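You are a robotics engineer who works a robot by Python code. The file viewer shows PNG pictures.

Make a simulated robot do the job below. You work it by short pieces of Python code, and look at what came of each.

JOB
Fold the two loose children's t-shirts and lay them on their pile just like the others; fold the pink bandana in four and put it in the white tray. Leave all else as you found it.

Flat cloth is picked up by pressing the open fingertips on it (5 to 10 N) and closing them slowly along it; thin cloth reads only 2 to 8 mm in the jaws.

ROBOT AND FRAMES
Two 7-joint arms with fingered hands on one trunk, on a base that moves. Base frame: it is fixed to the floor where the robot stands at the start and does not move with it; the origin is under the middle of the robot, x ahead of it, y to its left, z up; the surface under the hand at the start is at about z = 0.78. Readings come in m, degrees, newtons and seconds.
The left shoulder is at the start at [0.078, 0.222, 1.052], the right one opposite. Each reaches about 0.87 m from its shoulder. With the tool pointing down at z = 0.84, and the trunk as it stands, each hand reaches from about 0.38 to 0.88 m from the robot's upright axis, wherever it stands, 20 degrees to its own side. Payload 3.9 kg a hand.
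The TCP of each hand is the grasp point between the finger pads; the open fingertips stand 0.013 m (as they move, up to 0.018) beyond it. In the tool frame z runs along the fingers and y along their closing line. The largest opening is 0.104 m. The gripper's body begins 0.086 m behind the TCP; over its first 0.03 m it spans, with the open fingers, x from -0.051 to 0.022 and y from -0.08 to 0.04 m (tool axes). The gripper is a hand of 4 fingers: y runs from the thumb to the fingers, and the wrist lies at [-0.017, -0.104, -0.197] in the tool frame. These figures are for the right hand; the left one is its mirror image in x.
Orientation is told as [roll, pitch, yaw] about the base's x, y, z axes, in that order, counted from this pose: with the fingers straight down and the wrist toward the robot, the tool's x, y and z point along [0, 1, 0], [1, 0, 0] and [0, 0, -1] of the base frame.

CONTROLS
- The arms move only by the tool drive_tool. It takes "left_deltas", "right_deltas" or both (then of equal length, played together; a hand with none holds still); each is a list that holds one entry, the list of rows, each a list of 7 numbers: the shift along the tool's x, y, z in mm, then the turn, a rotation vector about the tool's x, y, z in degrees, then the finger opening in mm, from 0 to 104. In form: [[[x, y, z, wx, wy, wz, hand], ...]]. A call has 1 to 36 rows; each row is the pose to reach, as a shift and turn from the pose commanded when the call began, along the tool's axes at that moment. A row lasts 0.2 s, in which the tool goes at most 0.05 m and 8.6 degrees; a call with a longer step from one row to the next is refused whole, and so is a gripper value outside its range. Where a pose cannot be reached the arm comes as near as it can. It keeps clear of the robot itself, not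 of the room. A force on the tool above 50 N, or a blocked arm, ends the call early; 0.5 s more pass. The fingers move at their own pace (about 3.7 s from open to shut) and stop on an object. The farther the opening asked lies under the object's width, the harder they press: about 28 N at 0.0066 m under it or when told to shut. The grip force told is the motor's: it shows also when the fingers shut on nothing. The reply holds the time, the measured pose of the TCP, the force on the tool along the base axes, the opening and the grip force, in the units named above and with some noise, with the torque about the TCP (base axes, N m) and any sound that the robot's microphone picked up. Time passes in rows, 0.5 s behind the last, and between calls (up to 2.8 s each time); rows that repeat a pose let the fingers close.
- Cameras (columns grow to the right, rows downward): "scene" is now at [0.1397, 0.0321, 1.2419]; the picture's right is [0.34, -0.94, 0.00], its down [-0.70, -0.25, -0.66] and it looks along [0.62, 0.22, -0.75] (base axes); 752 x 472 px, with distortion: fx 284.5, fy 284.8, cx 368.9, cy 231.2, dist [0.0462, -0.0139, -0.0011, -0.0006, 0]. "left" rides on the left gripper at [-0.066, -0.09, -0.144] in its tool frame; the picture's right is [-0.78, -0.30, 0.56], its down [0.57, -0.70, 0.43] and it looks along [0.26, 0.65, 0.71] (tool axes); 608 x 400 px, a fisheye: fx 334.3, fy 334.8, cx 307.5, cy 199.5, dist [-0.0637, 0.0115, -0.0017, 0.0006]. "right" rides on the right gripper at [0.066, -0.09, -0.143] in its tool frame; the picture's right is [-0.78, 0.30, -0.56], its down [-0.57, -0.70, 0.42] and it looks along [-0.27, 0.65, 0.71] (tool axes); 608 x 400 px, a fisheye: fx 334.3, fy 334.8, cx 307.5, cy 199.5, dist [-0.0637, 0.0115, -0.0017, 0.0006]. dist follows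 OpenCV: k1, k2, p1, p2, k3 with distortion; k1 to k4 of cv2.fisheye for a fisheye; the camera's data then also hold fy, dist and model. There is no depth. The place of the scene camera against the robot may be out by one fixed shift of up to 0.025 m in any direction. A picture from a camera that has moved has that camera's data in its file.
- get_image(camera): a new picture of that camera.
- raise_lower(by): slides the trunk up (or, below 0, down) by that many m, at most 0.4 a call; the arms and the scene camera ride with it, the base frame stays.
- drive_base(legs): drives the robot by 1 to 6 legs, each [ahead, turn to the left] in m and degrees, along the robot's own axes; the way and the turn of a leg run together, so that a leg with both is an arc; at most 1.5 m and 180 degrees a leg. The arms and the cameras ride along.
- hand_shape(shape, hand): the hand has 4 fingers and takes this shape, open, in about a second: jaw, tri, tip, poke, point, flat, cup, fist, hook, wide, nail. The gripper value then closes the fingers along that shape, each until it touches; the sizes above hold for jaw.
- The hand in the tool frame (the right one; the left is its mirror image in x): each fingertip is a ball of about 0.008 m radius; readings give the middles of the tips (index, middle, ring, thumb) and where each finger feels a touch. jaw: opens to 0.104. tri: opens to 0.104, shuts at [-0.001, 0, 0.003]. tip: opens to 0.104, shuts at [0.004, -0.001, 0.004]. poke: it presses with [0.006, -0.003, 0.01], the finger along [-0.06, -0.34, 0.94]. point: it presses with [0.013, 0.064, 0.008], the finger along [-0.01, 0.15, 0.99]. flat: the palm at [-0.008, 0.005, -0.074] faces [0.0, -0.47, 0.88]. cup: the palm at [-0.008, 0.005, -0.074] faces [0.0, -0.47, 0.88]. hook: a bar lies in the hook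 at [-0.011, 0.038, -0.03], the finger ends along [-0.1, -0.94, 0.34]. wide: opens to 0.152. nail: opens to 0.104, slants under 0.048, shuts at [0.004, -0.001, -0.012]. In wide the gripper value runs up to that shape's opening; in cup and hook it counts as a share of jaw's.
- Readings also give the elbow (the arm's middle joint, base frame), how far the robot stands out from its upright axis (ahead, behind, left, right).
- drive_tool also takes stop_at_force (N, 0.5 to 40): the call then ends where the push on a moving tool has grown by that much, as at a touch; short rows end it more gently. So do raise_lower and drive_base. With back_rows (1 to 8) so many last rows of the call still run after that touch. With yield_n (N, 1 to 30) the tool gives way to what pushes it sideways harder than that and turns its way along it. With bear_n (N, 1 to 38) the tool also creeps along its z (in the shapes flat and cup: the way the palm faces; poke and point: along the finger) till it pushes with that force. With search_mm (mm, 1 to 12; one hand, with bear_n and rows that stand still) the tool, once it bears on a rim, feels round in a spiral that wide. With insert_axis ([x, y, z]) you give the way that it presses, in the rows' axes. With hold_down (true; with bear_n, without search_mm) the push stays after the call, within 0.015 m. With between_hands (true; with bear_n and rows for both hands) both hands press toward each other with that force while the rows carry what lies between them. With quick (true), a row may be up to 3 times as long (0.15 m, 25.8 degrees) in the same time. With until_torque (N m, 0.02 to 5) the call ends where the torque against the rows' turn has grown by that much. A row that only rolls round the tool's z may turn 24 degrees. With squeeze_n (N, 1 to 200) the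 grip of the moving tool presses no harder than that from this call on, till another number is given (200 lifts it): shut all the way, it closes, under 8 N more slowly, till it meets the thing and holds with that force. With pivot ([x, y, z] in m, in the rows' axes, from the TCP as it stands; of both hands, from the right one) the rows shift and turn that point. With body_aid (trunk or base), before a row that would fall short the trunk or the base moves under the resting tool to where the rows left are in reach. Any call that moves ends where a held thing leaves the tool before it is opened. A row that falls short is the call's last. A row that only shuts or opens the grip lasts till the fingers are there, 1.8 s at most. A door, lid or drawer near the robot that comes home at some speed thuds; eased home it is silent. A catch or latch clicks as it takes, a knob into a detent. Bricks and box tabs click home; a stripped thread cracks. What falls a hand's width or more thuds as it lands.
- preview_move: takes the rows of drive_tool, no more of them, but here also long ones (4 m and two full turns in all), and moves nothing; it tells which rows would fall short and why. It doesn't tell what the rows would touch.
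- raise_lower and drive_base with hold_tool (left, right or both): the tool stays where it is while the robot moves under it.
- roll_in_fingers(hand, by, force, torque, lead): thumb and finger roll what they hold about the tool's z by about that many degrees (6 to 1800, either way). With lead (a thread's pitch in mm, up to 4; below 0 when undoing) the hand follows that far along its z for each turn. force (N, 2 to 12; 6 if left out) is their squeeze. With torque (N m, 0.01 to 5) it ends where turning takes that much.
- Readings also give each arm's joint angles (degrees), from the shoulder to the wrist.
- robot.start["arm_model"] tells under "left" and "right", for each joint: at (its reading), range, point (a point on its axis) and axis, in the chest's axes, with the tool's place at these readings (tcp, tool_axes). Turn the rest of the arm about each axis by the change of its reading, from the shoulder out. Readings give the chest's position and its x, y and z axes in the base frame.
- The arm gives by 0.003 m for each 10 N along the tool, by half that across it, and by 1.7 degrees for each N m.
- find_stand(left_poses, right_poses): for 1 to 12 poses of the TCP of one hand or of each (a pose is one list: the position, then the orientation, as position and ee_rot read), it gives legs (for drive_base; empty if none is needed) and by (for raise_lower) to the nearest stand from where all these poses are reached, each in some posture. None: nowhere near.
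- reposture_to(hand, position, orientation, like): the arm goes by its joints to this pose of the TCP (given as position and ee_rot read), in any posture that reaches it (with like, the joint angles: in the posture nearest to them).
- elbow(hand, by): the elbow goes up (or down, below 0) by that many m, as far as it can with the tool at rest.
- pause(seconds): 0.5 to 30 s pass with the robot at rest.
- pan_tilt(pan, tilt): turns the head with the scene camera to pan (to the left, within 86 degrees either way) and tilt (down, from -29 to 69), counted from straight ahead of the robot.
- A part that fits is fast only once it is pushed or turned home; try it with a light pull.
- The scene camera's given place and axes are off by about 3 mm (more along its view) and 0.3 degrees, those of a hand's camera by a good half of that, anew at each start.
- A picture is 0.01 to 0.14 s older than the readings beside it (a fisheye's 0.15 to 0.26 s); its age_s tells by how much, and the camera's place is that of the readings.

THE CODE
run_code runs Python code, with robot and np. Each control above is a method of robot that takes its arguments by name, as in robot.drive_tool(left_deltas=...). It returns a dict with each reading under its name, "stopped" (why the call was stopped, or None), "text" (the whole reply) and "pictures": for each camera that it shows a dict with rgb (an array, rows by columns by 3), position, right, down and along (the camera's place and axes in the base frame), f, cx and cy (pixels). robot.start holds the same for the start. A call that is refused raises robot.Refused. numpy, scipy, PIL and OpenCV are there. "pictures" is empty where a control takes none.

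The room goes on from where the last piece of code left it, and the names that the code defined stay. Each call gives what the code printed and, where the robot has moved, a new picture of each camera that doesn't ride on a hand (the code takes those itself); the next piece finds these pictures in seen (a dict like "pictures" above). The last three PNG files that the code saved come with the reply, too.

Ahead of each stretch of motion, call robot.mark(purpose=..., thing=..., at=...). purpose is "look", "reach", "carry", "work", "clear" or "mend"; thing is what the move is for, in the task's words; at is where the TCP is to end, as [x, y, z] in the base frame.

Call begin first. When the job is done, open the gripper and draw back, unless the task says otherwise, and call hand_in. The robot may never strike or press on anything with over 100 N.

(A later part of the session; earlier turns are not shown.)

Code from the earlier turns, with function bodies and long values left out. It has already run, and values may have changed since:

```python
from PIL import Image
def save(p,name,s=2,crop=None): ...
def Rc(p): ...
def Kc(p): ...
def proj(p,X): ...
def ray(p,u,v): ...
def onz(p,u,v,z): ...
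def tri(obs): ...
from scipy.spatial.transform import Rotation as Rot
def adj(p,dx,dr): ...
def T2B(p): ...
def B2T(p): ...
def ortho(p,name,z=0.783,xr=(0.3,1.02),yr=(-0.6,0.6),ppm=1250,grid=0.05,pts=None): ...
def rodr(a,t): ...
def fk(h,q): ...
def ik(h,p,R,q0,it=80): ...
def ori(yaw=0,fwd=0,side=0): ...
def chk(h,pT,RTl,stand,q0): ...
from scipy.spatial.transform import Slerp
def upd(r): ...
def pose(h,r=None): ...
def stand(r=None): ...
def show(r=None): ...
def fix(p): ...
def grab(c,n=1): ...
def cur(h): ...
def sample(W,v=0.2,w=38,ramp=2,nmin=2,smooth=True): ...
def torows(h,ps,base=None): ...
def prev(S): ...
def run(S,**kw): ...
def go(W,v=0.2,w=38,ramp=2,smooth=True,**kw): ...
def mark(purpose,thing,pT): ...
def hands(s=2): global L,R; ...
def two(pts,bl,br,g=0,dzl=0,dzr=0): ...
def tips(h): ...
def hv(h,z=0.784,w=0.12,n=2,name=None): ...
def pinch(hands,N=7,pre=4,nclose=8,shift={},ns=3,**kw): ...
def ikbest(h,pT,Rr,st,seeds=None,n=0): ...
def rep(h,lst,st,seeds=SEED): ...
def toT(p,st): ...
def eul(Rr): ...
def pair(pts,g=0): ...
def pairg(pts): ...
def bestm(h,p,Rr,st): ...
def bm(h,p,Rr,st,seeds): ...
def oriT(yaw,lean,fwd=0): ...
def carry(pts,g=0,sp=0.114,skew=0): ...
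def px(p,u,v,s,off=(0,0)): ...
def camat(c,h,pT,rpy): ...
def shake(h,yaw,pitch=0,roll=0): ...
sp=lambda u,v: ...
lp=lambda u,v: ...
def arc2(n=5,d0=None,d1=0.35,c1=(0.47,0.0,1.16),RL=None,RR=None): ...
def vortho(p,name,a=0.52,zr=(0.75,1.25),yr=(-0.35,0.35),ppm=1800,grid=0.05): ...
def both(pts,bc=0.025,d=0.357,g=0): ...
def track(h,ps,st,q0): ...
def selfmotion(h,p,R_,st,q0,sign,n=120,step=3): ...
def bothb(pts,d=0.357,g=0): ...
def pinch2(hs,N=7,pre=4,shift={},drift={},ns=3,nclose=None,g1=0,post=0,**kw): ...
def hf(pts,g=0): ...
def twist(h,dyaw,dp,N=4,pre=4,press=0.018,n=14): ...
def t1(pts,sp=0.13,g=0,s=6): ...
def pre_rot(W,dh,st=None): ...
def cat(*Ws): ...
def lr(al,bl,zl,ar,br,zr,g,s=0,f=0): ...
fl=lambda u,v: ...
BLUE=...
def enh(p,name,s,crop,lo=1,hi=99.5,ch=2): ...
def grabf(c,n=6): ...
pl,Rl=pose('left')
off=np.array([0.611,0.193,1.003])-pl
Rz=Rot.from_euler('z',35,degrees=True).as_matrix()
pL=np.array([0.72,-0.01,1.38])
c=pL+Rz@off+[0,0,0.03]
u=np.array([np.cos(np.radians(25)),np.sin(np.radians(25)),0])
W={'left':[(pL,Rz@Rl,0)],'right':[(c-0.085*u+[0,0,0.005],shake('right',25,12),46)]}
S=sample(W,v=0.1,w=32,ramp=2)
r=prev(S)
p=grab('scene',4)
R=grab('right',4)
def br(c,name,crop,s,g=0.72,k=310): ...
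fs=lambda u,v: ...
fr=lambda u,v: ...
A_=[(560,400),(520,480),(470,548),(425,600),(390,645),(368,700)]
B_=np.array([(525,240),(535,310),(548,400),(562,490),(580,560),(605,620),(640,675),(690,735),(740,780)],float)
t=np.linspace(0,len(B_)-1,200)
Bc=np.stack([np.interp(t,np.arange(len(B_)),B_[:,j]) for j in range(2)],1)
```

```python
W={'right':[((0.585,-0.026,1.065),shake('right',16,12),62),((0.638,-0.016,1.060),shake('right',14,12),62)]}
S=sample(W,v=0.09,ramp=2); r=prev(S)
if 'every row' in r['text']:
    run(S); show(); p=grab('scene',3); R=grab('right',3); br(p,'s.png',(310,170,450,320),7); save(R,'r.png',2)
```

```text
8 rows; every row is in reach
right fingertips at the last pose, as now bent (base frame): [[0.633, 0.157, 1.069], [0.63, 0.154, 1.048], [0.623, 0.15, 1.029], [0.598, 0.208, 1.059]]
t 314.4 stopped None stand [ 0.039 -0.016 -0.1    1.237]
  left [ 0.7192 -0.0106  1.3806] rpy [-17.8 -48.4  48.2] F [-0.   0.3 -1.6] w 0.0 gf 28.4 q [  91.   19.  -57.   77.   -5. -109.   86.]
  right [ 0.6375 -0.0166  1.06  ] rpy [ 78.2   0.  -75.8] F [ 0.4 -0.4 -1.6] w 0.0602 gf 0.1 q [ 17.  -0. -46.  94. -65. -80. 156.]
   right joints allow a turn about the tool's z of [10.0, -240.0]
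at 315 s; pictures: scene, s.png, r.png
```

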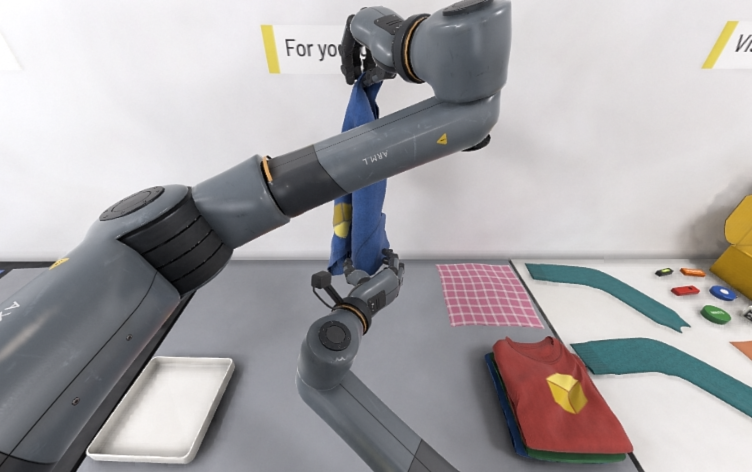

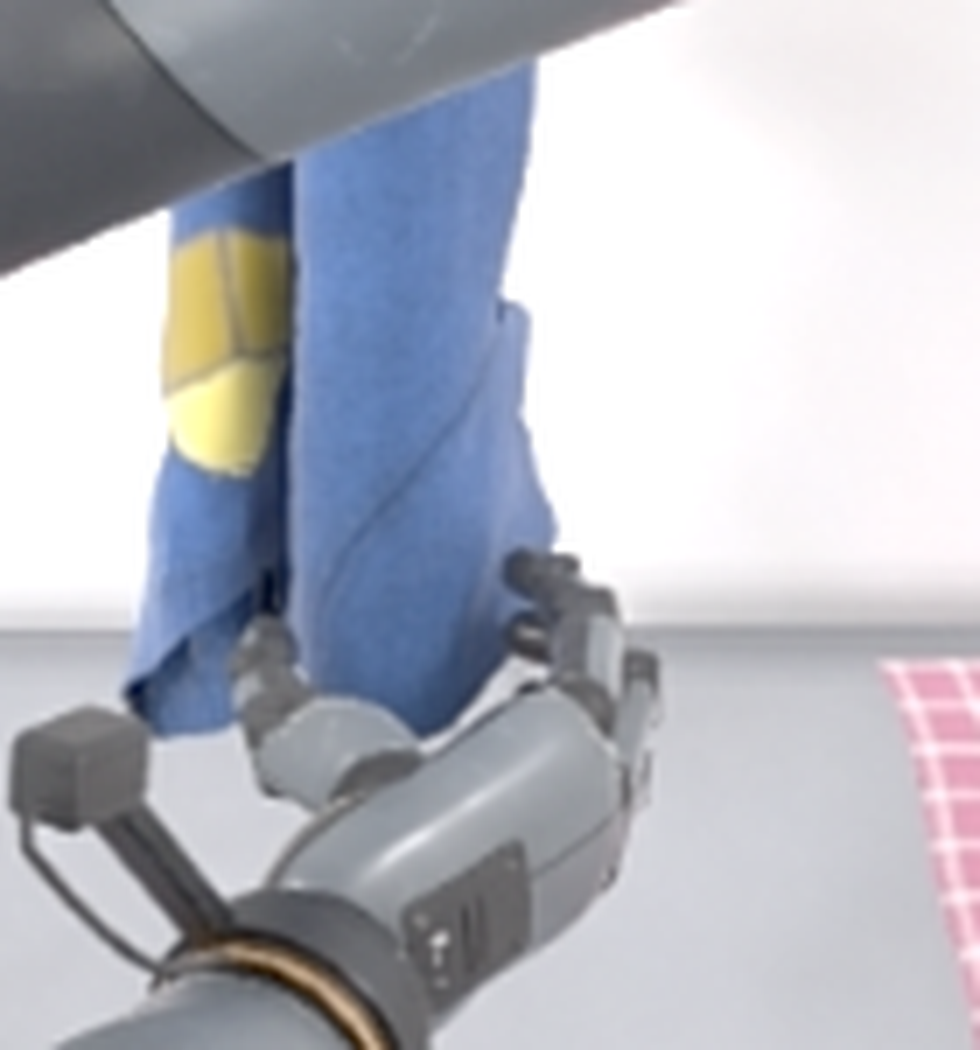

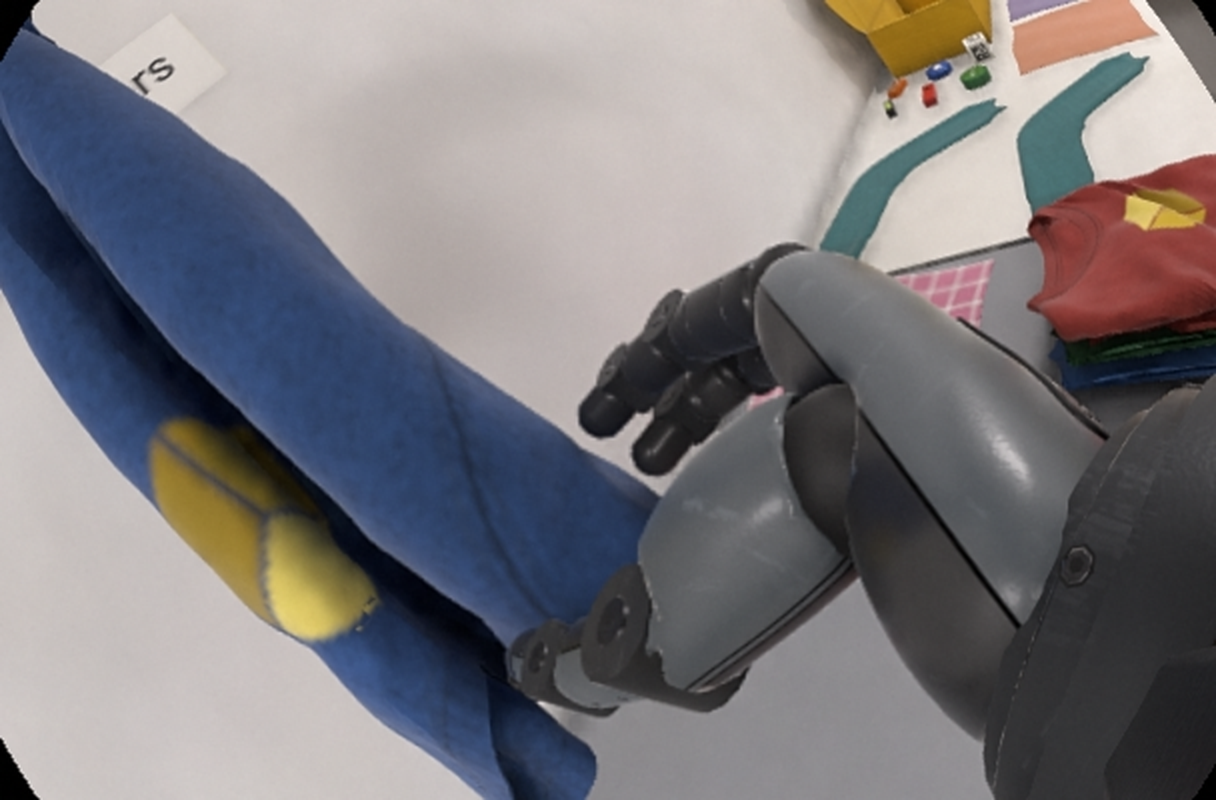

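```python
W={'right':[((0.648,-0.014,1.060),shake('right',14,12),40),((0.651,-0.013,1.060),shake('right',14,12),0)]}
S=sample(W,v=0.05,ramp=0); S['right']+=[S['right'][-1]]; run(S); show(); p=grab('scene',3); R=grab('right',3); br(p,'s.png',(310,170,450,320),7); save(R,'r.png',2)
```

```text
t 317.9 stopped None stand [ 0.039 -0.016 -0.1    1.236]
  left [ 0.7195 -0.0105  1.3803] rpy [-17.8 -48.4  48.2] F [ 0.2  0.2 -1.7] w 0.0 gf 27.5 q [  91.   19.  -57.   77.   -5. -109.   86.]
  right [ 0.651  -0.0135  1.06  ] rpy [ 78.1   0.  -76.3] F [ 0.4 -0.6 -0.9] w 0.0054 gf 28.2 q [ 21.  -0. -46.  91. -63. -81. 157.]
   left_mean force [-0.03, 0.18, -1.67]
   right_mean force [0.59, -0.43, -0.9]
   right joints allow a turn about the tool's z of [10.0, -240.0]
at 319 s; pictures: scene, s.png, r.png
```

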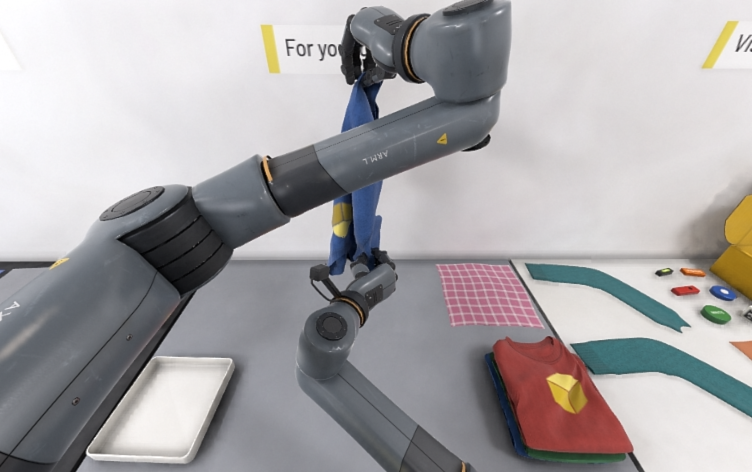

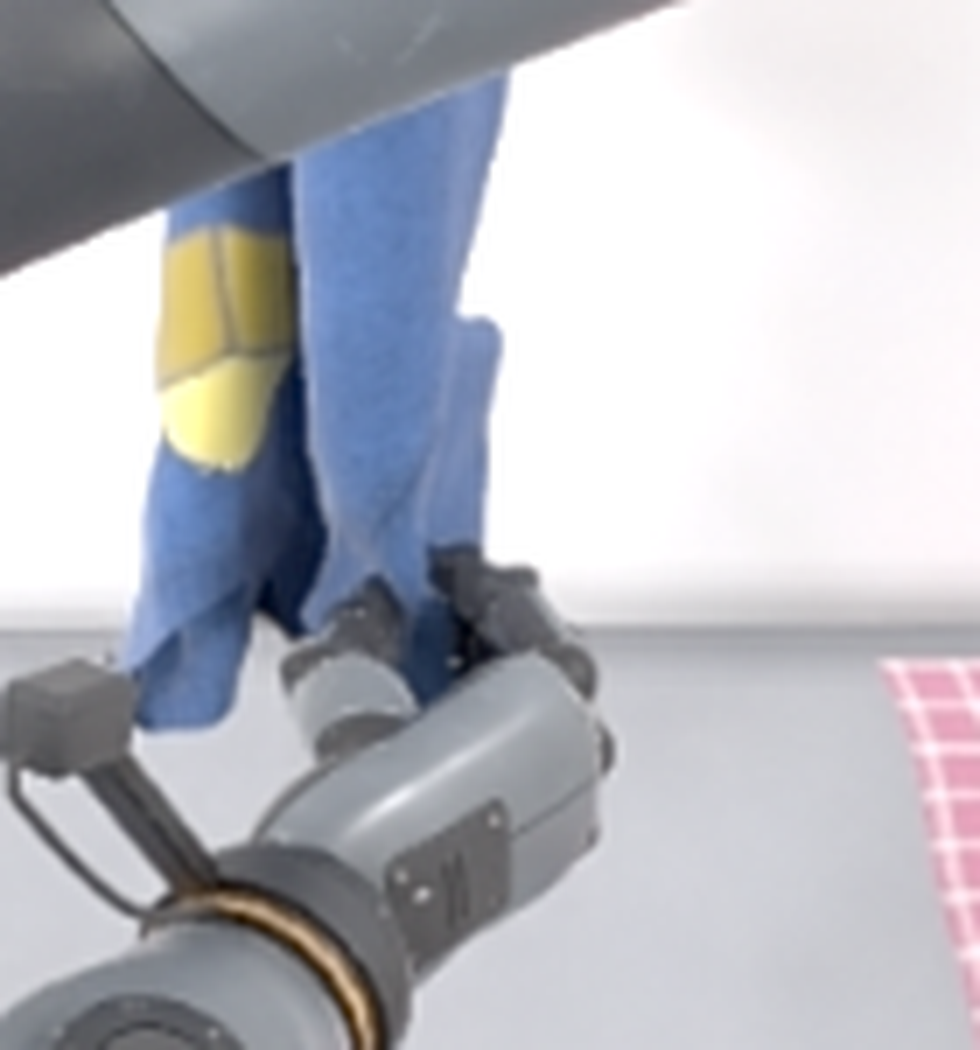

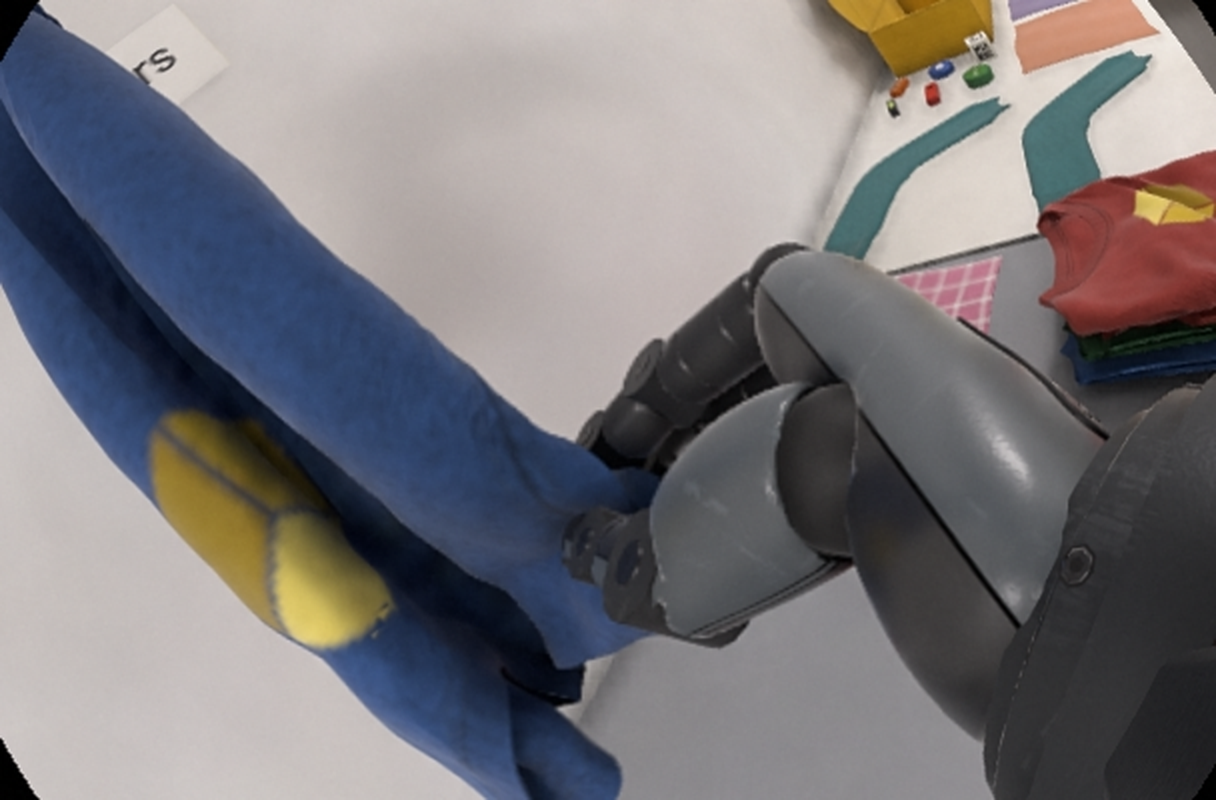

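```python
pl,Rl=pose('left'); pr,Rr_=pose('right')
def sl(Ra,Rb,t): return Slerp([0,1],Rot.from_matrix([Ra,Rb]))(t).as_matrix()
RL2=ori(0,30,0); RR2=ori(5,30,8)
W={'left':[((0.69,0.12,1.345),sl(Rl,RL2,0.5),0),((0.66,0.195,1.26),RL2,0)],
   'right':[((0.635,-0.075,1.125),sl(Rr_,RR2,0.5),0),((0.635,-0.11,1.26),RR2,0)]}
S=sample(W,v=0.14,w=32,ramp=2); r=prev(S); print(max(np.linalg.norm(a[0]-b[0]) for a,b in zip(S['left'],S['right'])))
if 'every row' in r['text']:
    mark('work',BLUE,(0.65,-0.08,1.34)); run(S); show(); p=grab('scene',3); save(p,'s.png',2); hands(1.5)
```

```text
16 rows; every row is in reach
left fingertips at the last pose, as now bent (base frame): [[0.574, 0.382, 1.259], [0.57, 0.4, 1.26], [0.559, 0.415, 1.261], [0.561, 0.389, 1.254]]
right fingertips at the last pose, as now bent (base frame): [[0.645, 0.102, 1.263], [0.652, 0.084, 1.261], [0.654, 0.065, 1.26], [0.636, 0.09, 1.258]]
0.32572832978276967
t 322.1 stopped None stand [ 0.039 -0.015 -0.1    1.236]
  left [0.6588 0.1954 1.2611] rpy [  0.1 -30.2   0.4] F [ 0.2 -0.5 -1.1] w 0.0 gf 27.7 q [ 44.  59. -19. 126.  31. -82.  52.]
  right [ 0.6357 -0.1085  1.2607] rpy [  6.4 -30.1   1.1] F [-0.5  0.1 -0.2] w 0.0045 gf 27.7 q [ 51.  41. -28. 127.  21. -91.  57.]
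   left joints allow a turn about the tool's z of [230.0, -50.0]
   right joints allow a turn about the tool's z of [40.0, -240.0]
at 323 s; pictures: scene, s.png, l.png, r.png
```

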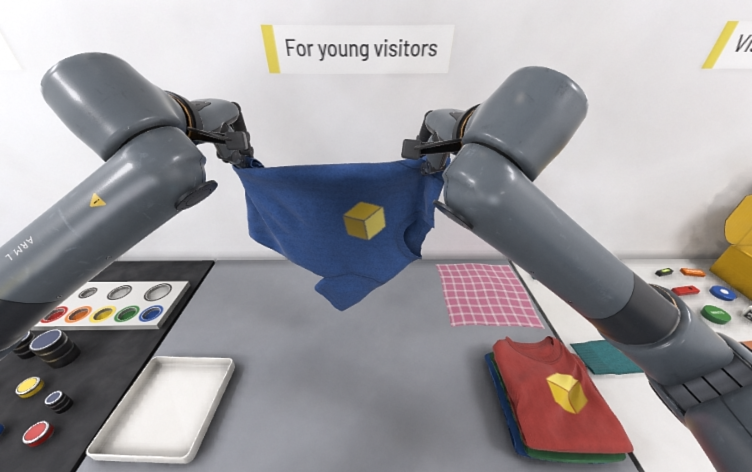

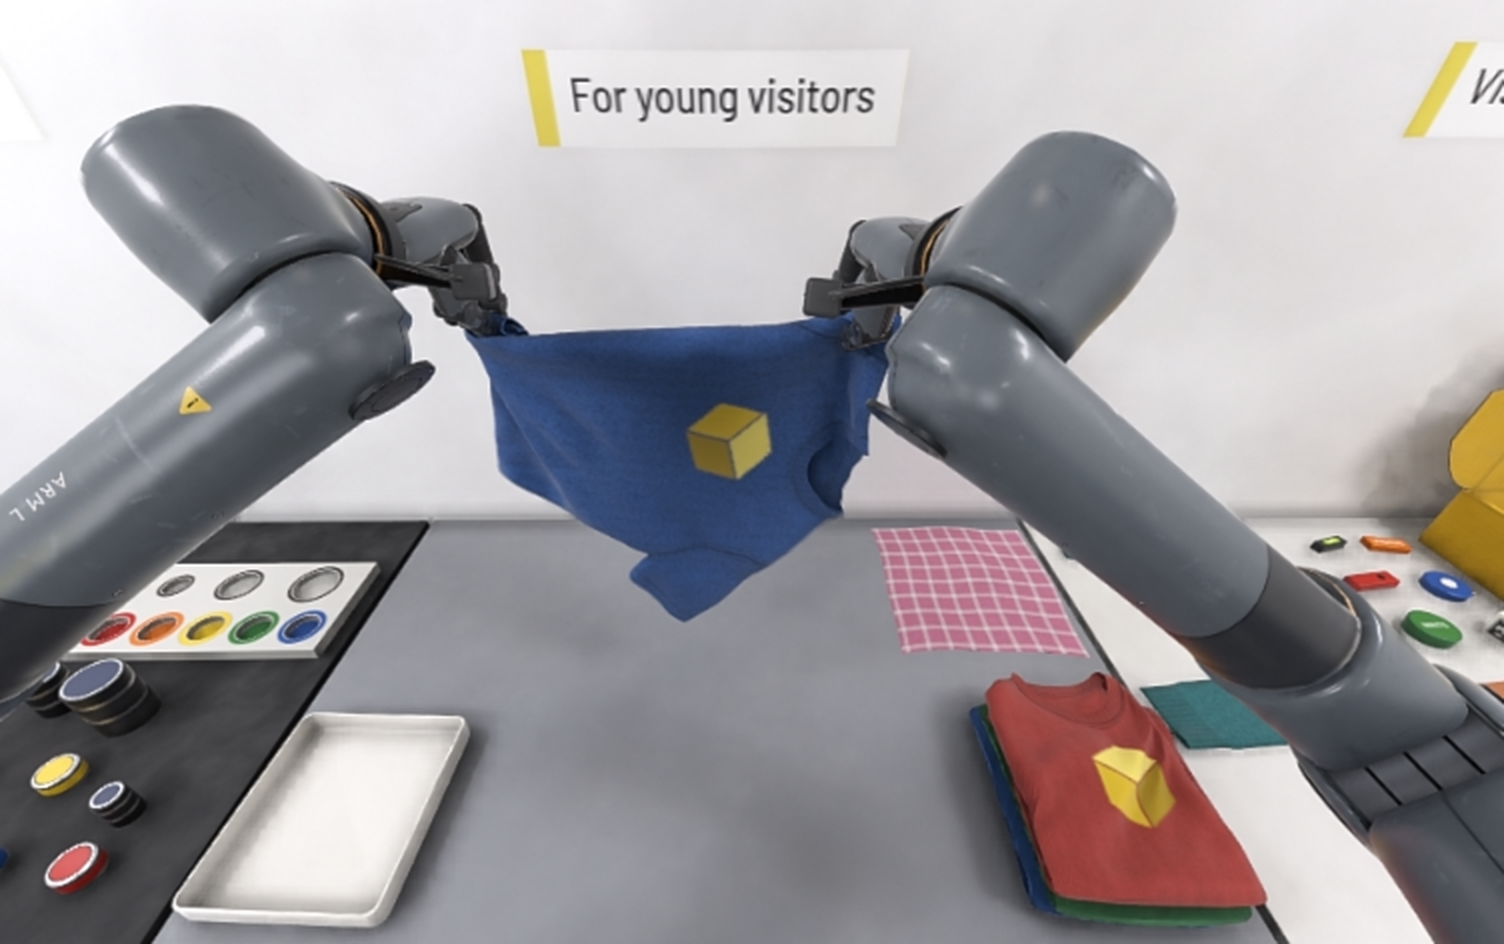

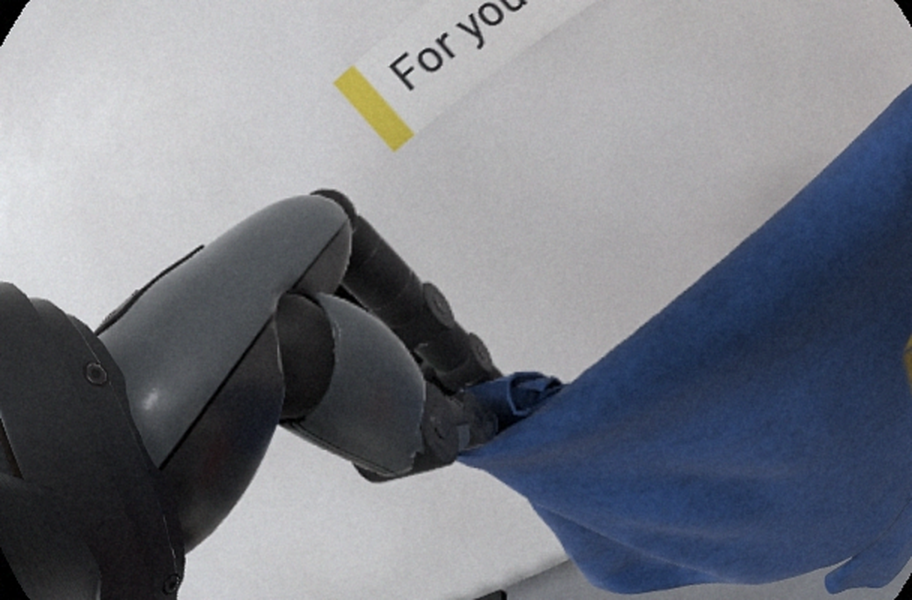

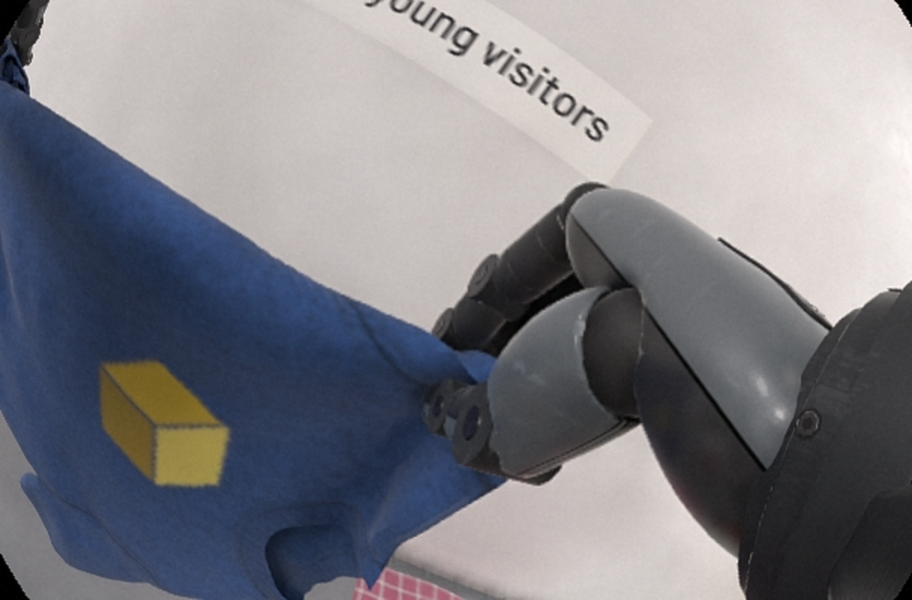

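```python
p=grab('scene',6); im=vortho(p,'v.png',a=0.648,zr=(0.88,1.33),yr=(-0.22,0.28),ppm=2400).astype(float); Image.fromarray(np.clip((im/255)**0.75*300,0,255).astype(np.uint8)).save('v.png')
L=grab('left',5); br(L,'l.png',(250,180,608,400),3.5)
```

```text
at 323 s; pictures: v.png, l.png
```

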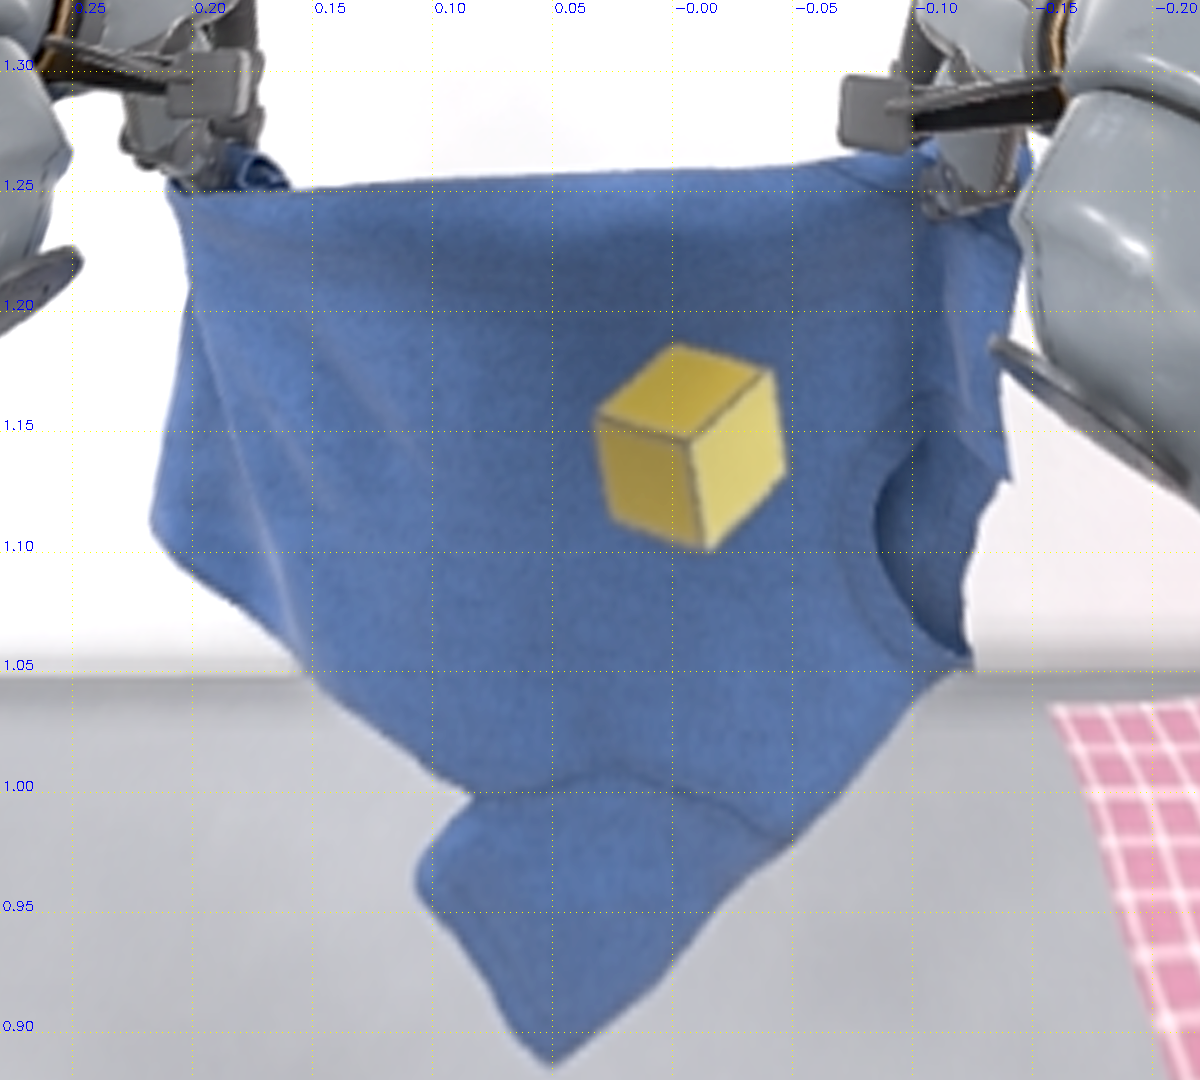

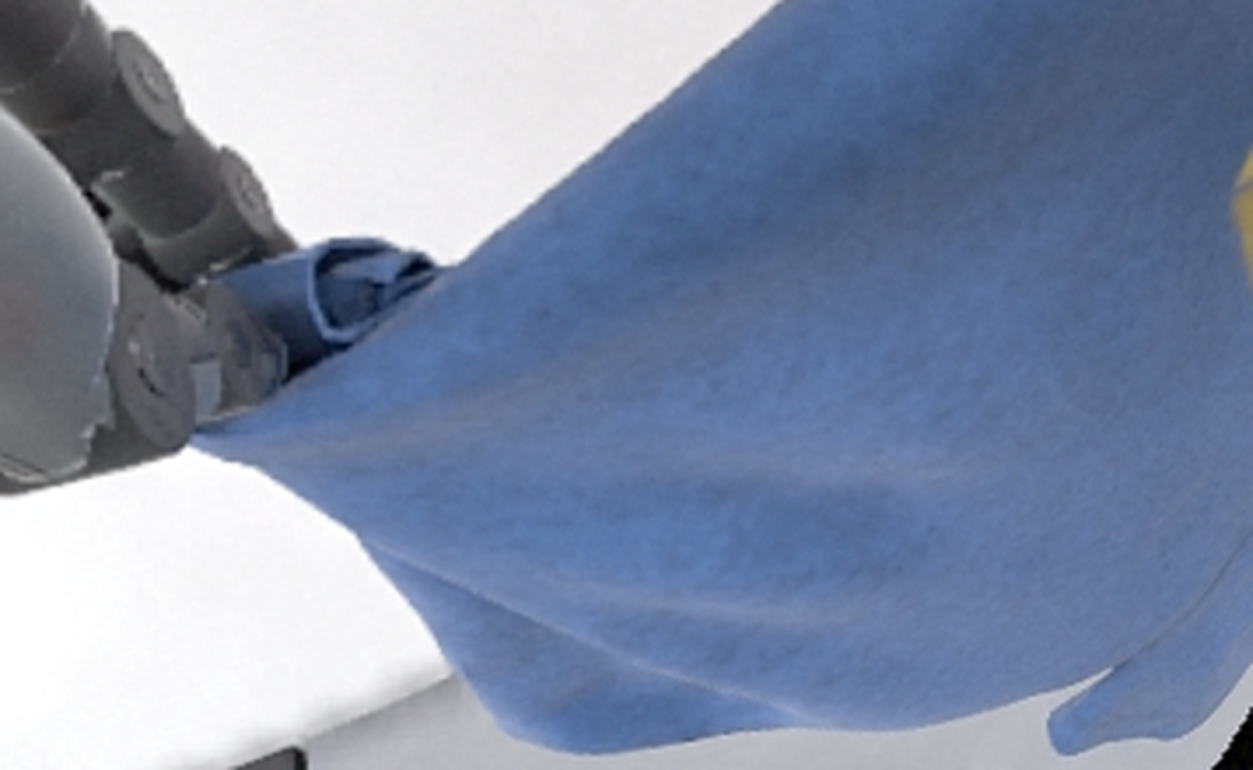

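```python
RR3=ori(5,45,5)
W={'left':[((0.66,0.15,1.17),ori(-10,30,0),0),((0.66,0.15,1.14),ori(-15,32,-5),34),((0.62,0.22,1.12),ori(-25,35,-30),46),((0.57,0.17,1.02),shake('left',-30,20),50)],
   'right':[((0.65,-0.07,1.35),RR3,0),((0.652,-0.06,1.38),RR3,0),((0.652,-0.06,1.385),RR3,0),((0.652,-0.06,1.385),RR3,0)]}
S=sample(W,v=0.14,w=36,ramp=1); r=prev(S); print(max(np.linalg.norm(a[0]-b[0]) for a,b in zip(S['left'],S['right']) if a[2]<10))
if 'every row' in r['text']:
    run(S); show(); p=grab('scene',3); save(p,'s.png',2); hands(1.5)
```

```text
24 rows; every row is in reach
left fingertips at the last pose, as now bent (base frame): [[0.496, 0.339, 1.025], [0.491, 0.342, 1.008], [0.48, 0.339, 0.993], [0.489, 0.328, 1.016]]
right fingertips at the last pose, as now bent (base frame): [[0.645, 0.153, 1.39], [0.652, 0.135, 1.388], [0.654, 0.115, 1.387], [0.638, 0.141, 1.382]]
0.29152475093687563
t 328.5 stopped None stand [ 0.039 -0.016 -0.1    1.237]
  left [0.5692 0.1696 1.02  ] rpy [-69.9   0.3  59.7] F [-0.3 -0.2 -1.1] w 0.049 gf 0.1 q [-22.  -6. -21. 129. -36. -39. 101.]
  right [ 0.6526 -0.061   1.3846] rpy [  2.1 -45.2   2.1] F [ 0.  -0.6 -0.7] w 0.0045 gf 28.4 q [ 70.  37. -34. 117.  13. -90.  57.]
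   left joints allow a turn about the tool's z of [330.0, 0.0]
   right joints allow a turn about the tool's z of [40.0, -240.0]
at 329 s; pictures: scene, s.png, l.png, r.png
```

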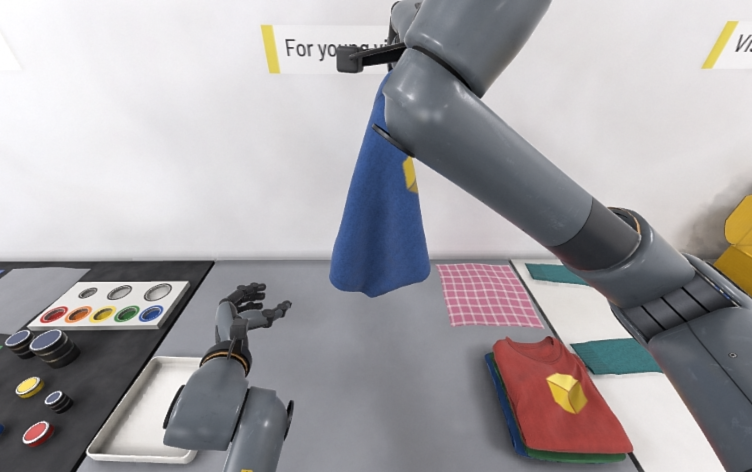

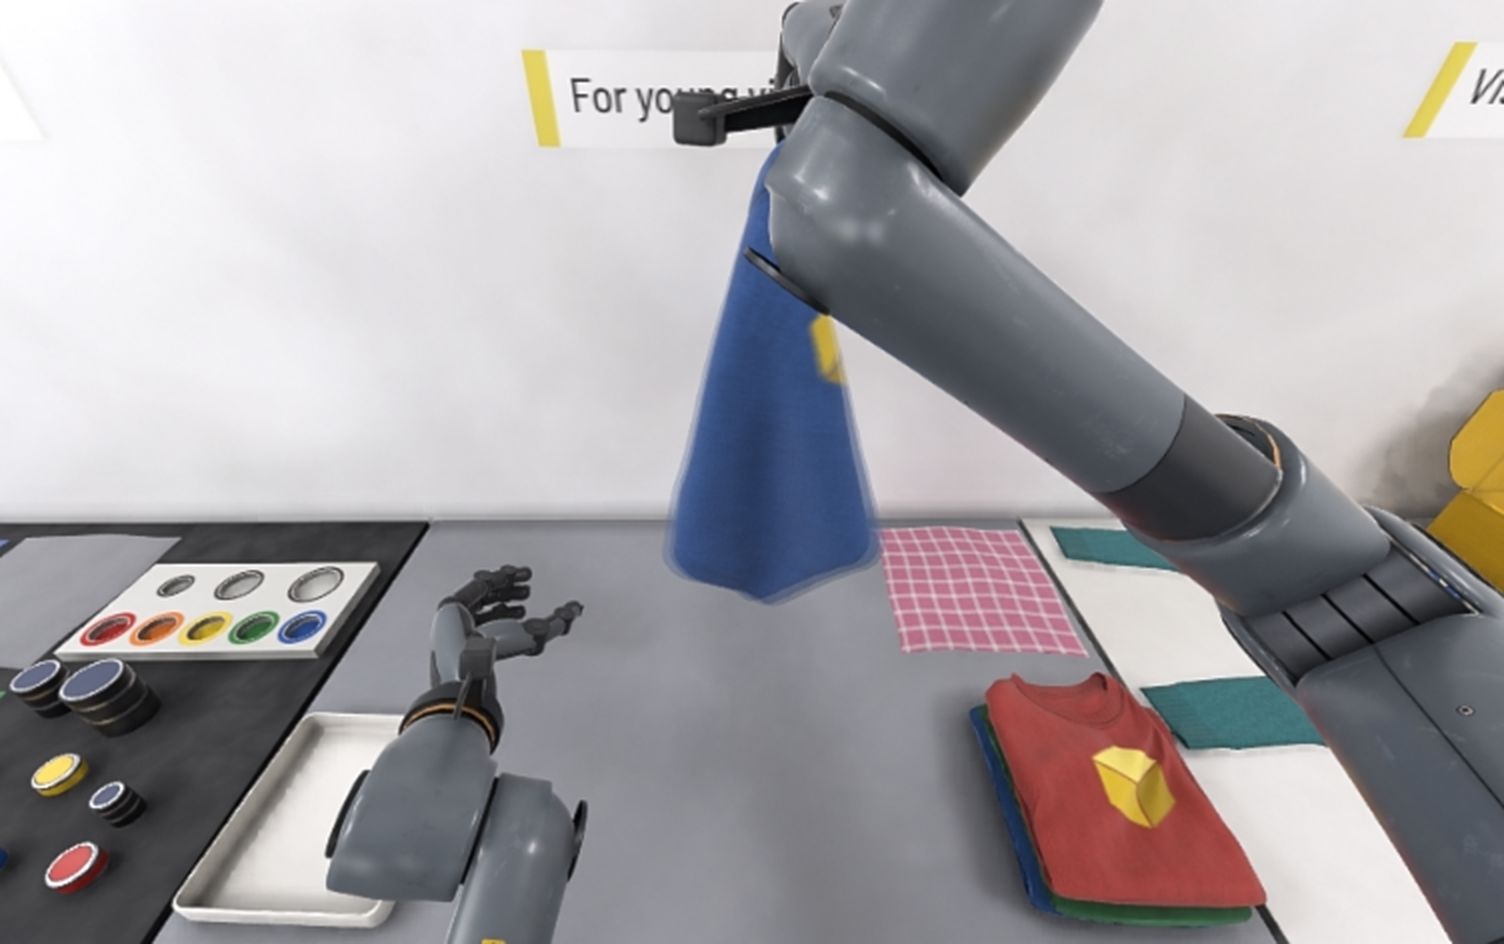

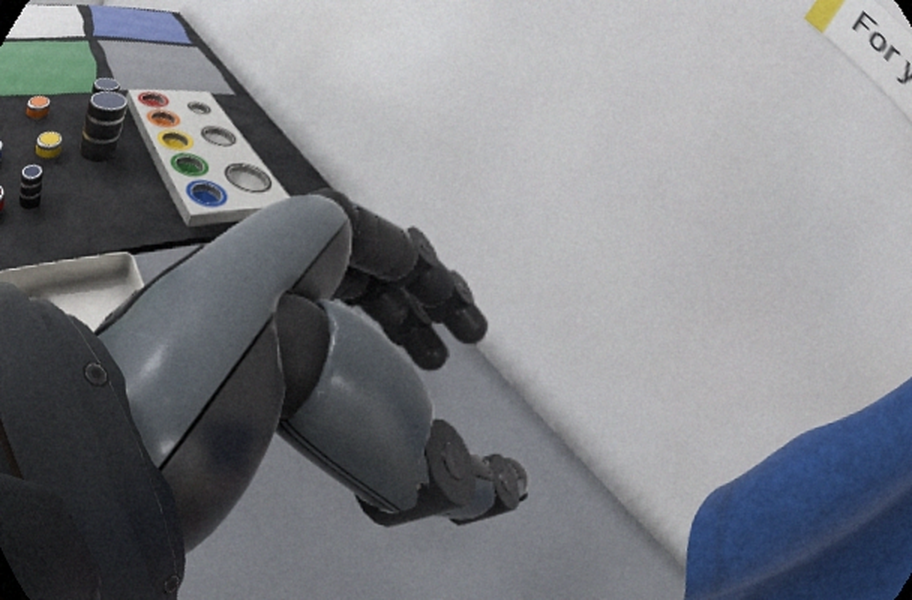

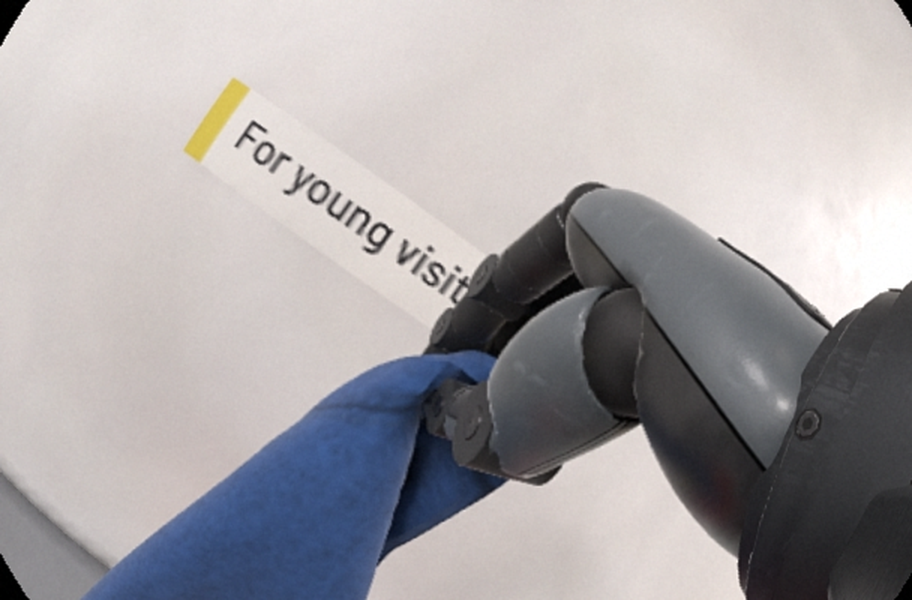

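```python
p=grab('scene',2); L=grab('left',2); p=grab('scene',4); L=grab('left',4); br(p,'s.png',(310,130,450,315),7); br(L,'l.png',(400,200,608,400),5)
```

```text
at 334 s; pictures: s.png, l.png
```

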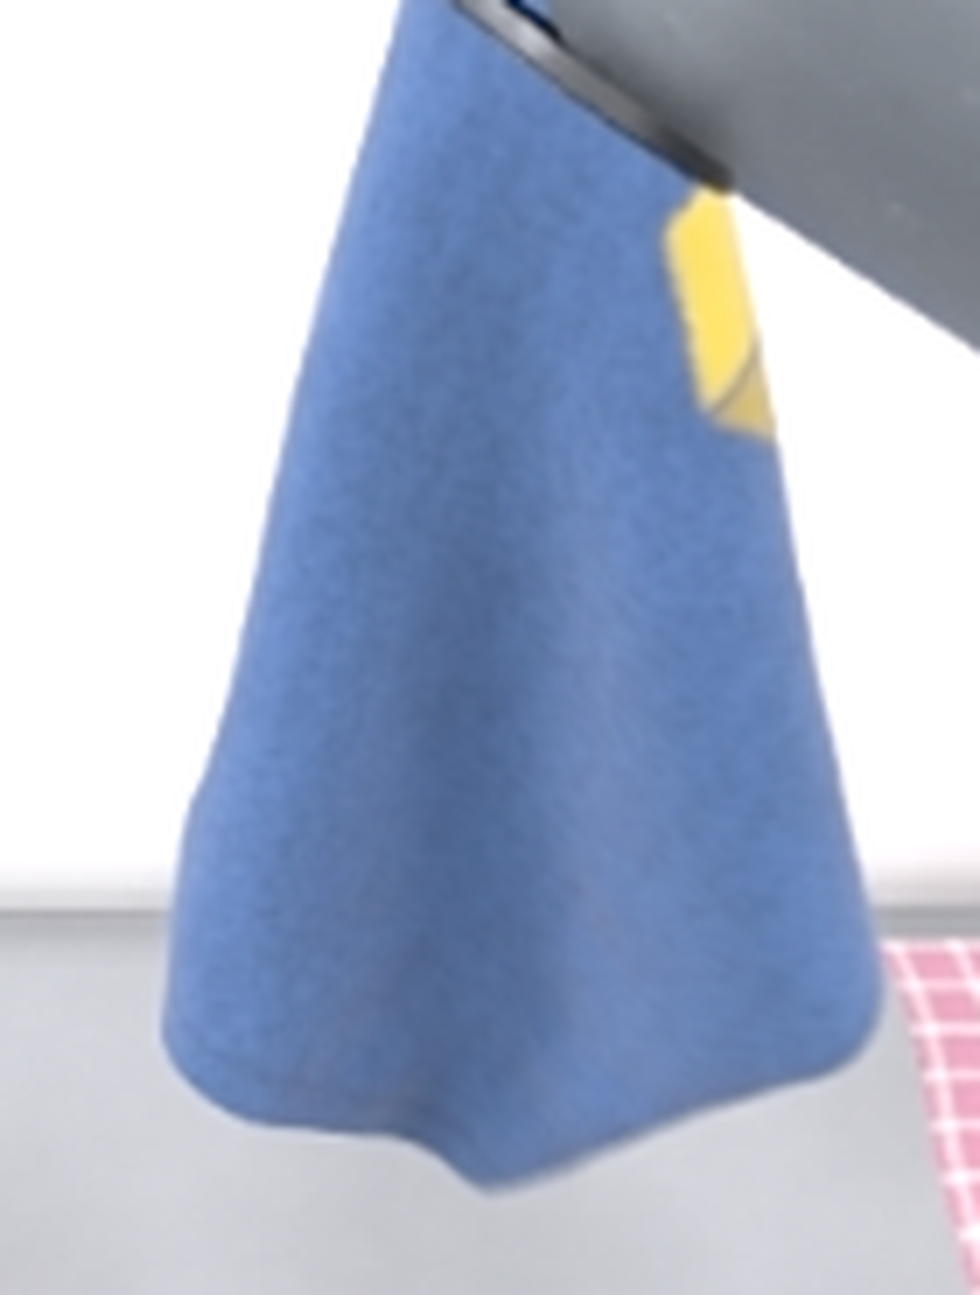

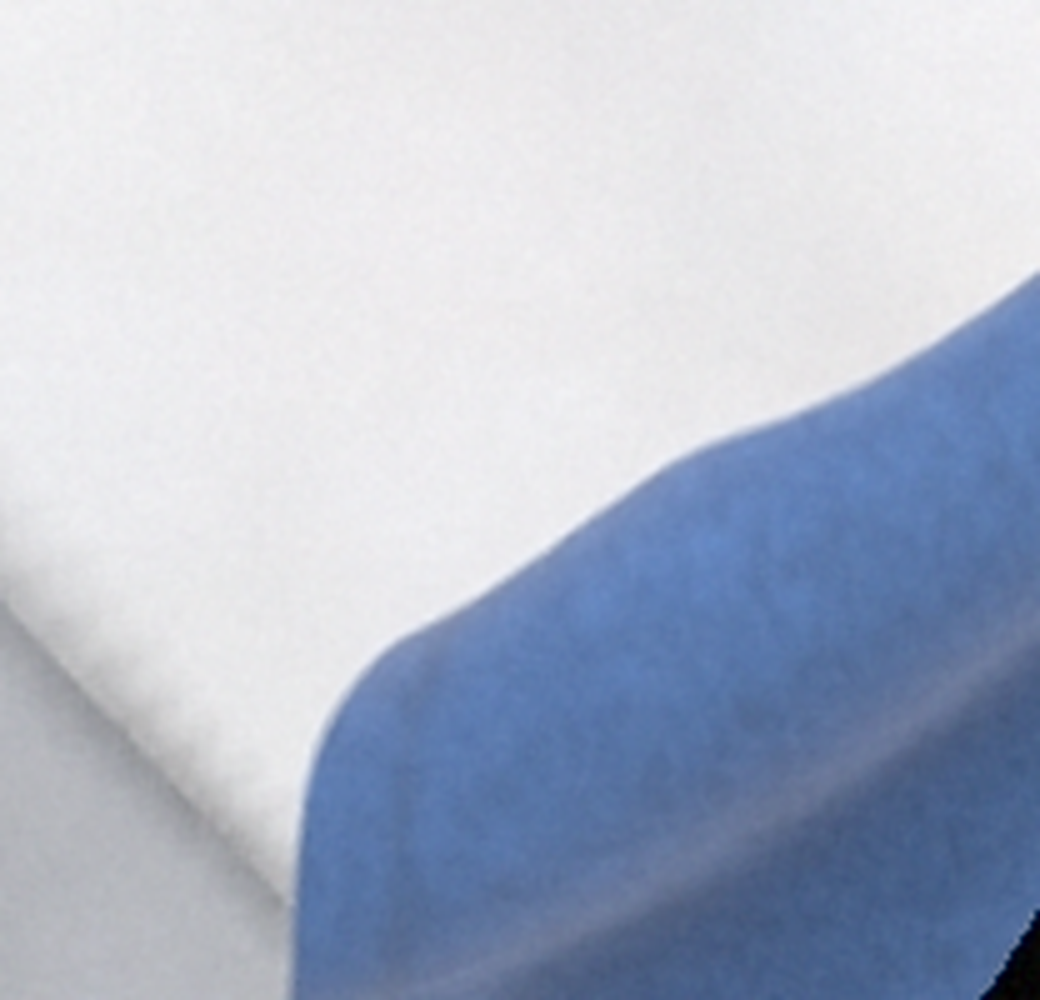

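```python
pr,Rr_=pose('right'); Rz=Rot.from_euler('z',75,degrees=True).as_matrix()
W={'right':[((0.65,-0.03,1.395),Rz@Rr_,0)]}
S=sample(W,v=0.1,w=26,ramp=3); r=prev(S)
if 'every row' in r['text']:
    mark('reach',BLUE,(0.62,0.03,1.03)); run(S); show(); p=grab('scene',6); L=grab('left',2);  p=grab('scene',3); L=grab('left',3); br(p,'s.png',(290,40,450,315),5); save(L,'l.png',1.5)
```

```text
17 rows; every row is in reach
right fingertips at the last pose, as now bent (base frame): [[0.619, 0.179, 1.4], [0.638, 0.18, 1.399], [0.657, 0.178, 1.398], [0.628, 0.169, 1.393]]
t 338.3 stopped None stand [ 0.039 -0.016 -0.1    1.237]
  left [0.5694 0.1701 1.0198] rpy [-69.8   0.1  59.8] F [ 0.3  0.3 -1.1] w 0.049 gf 0.0 q [-22.  -6. -21. 129. -36. -39. 101.]
  right [ 0.6501 -0.029   1.3943] rpy [  2.1 -45.3  77.3] F [-0.4 -0.3 -2.1] w 0.0042 gf 28.5 q [ 69.  34.  -6.  87. 101. -72. -21.]
   right joints allow a turn about the tool's z of [180.0, -60.0]
at 339 s; pictures: scene, s.png, l.png
```

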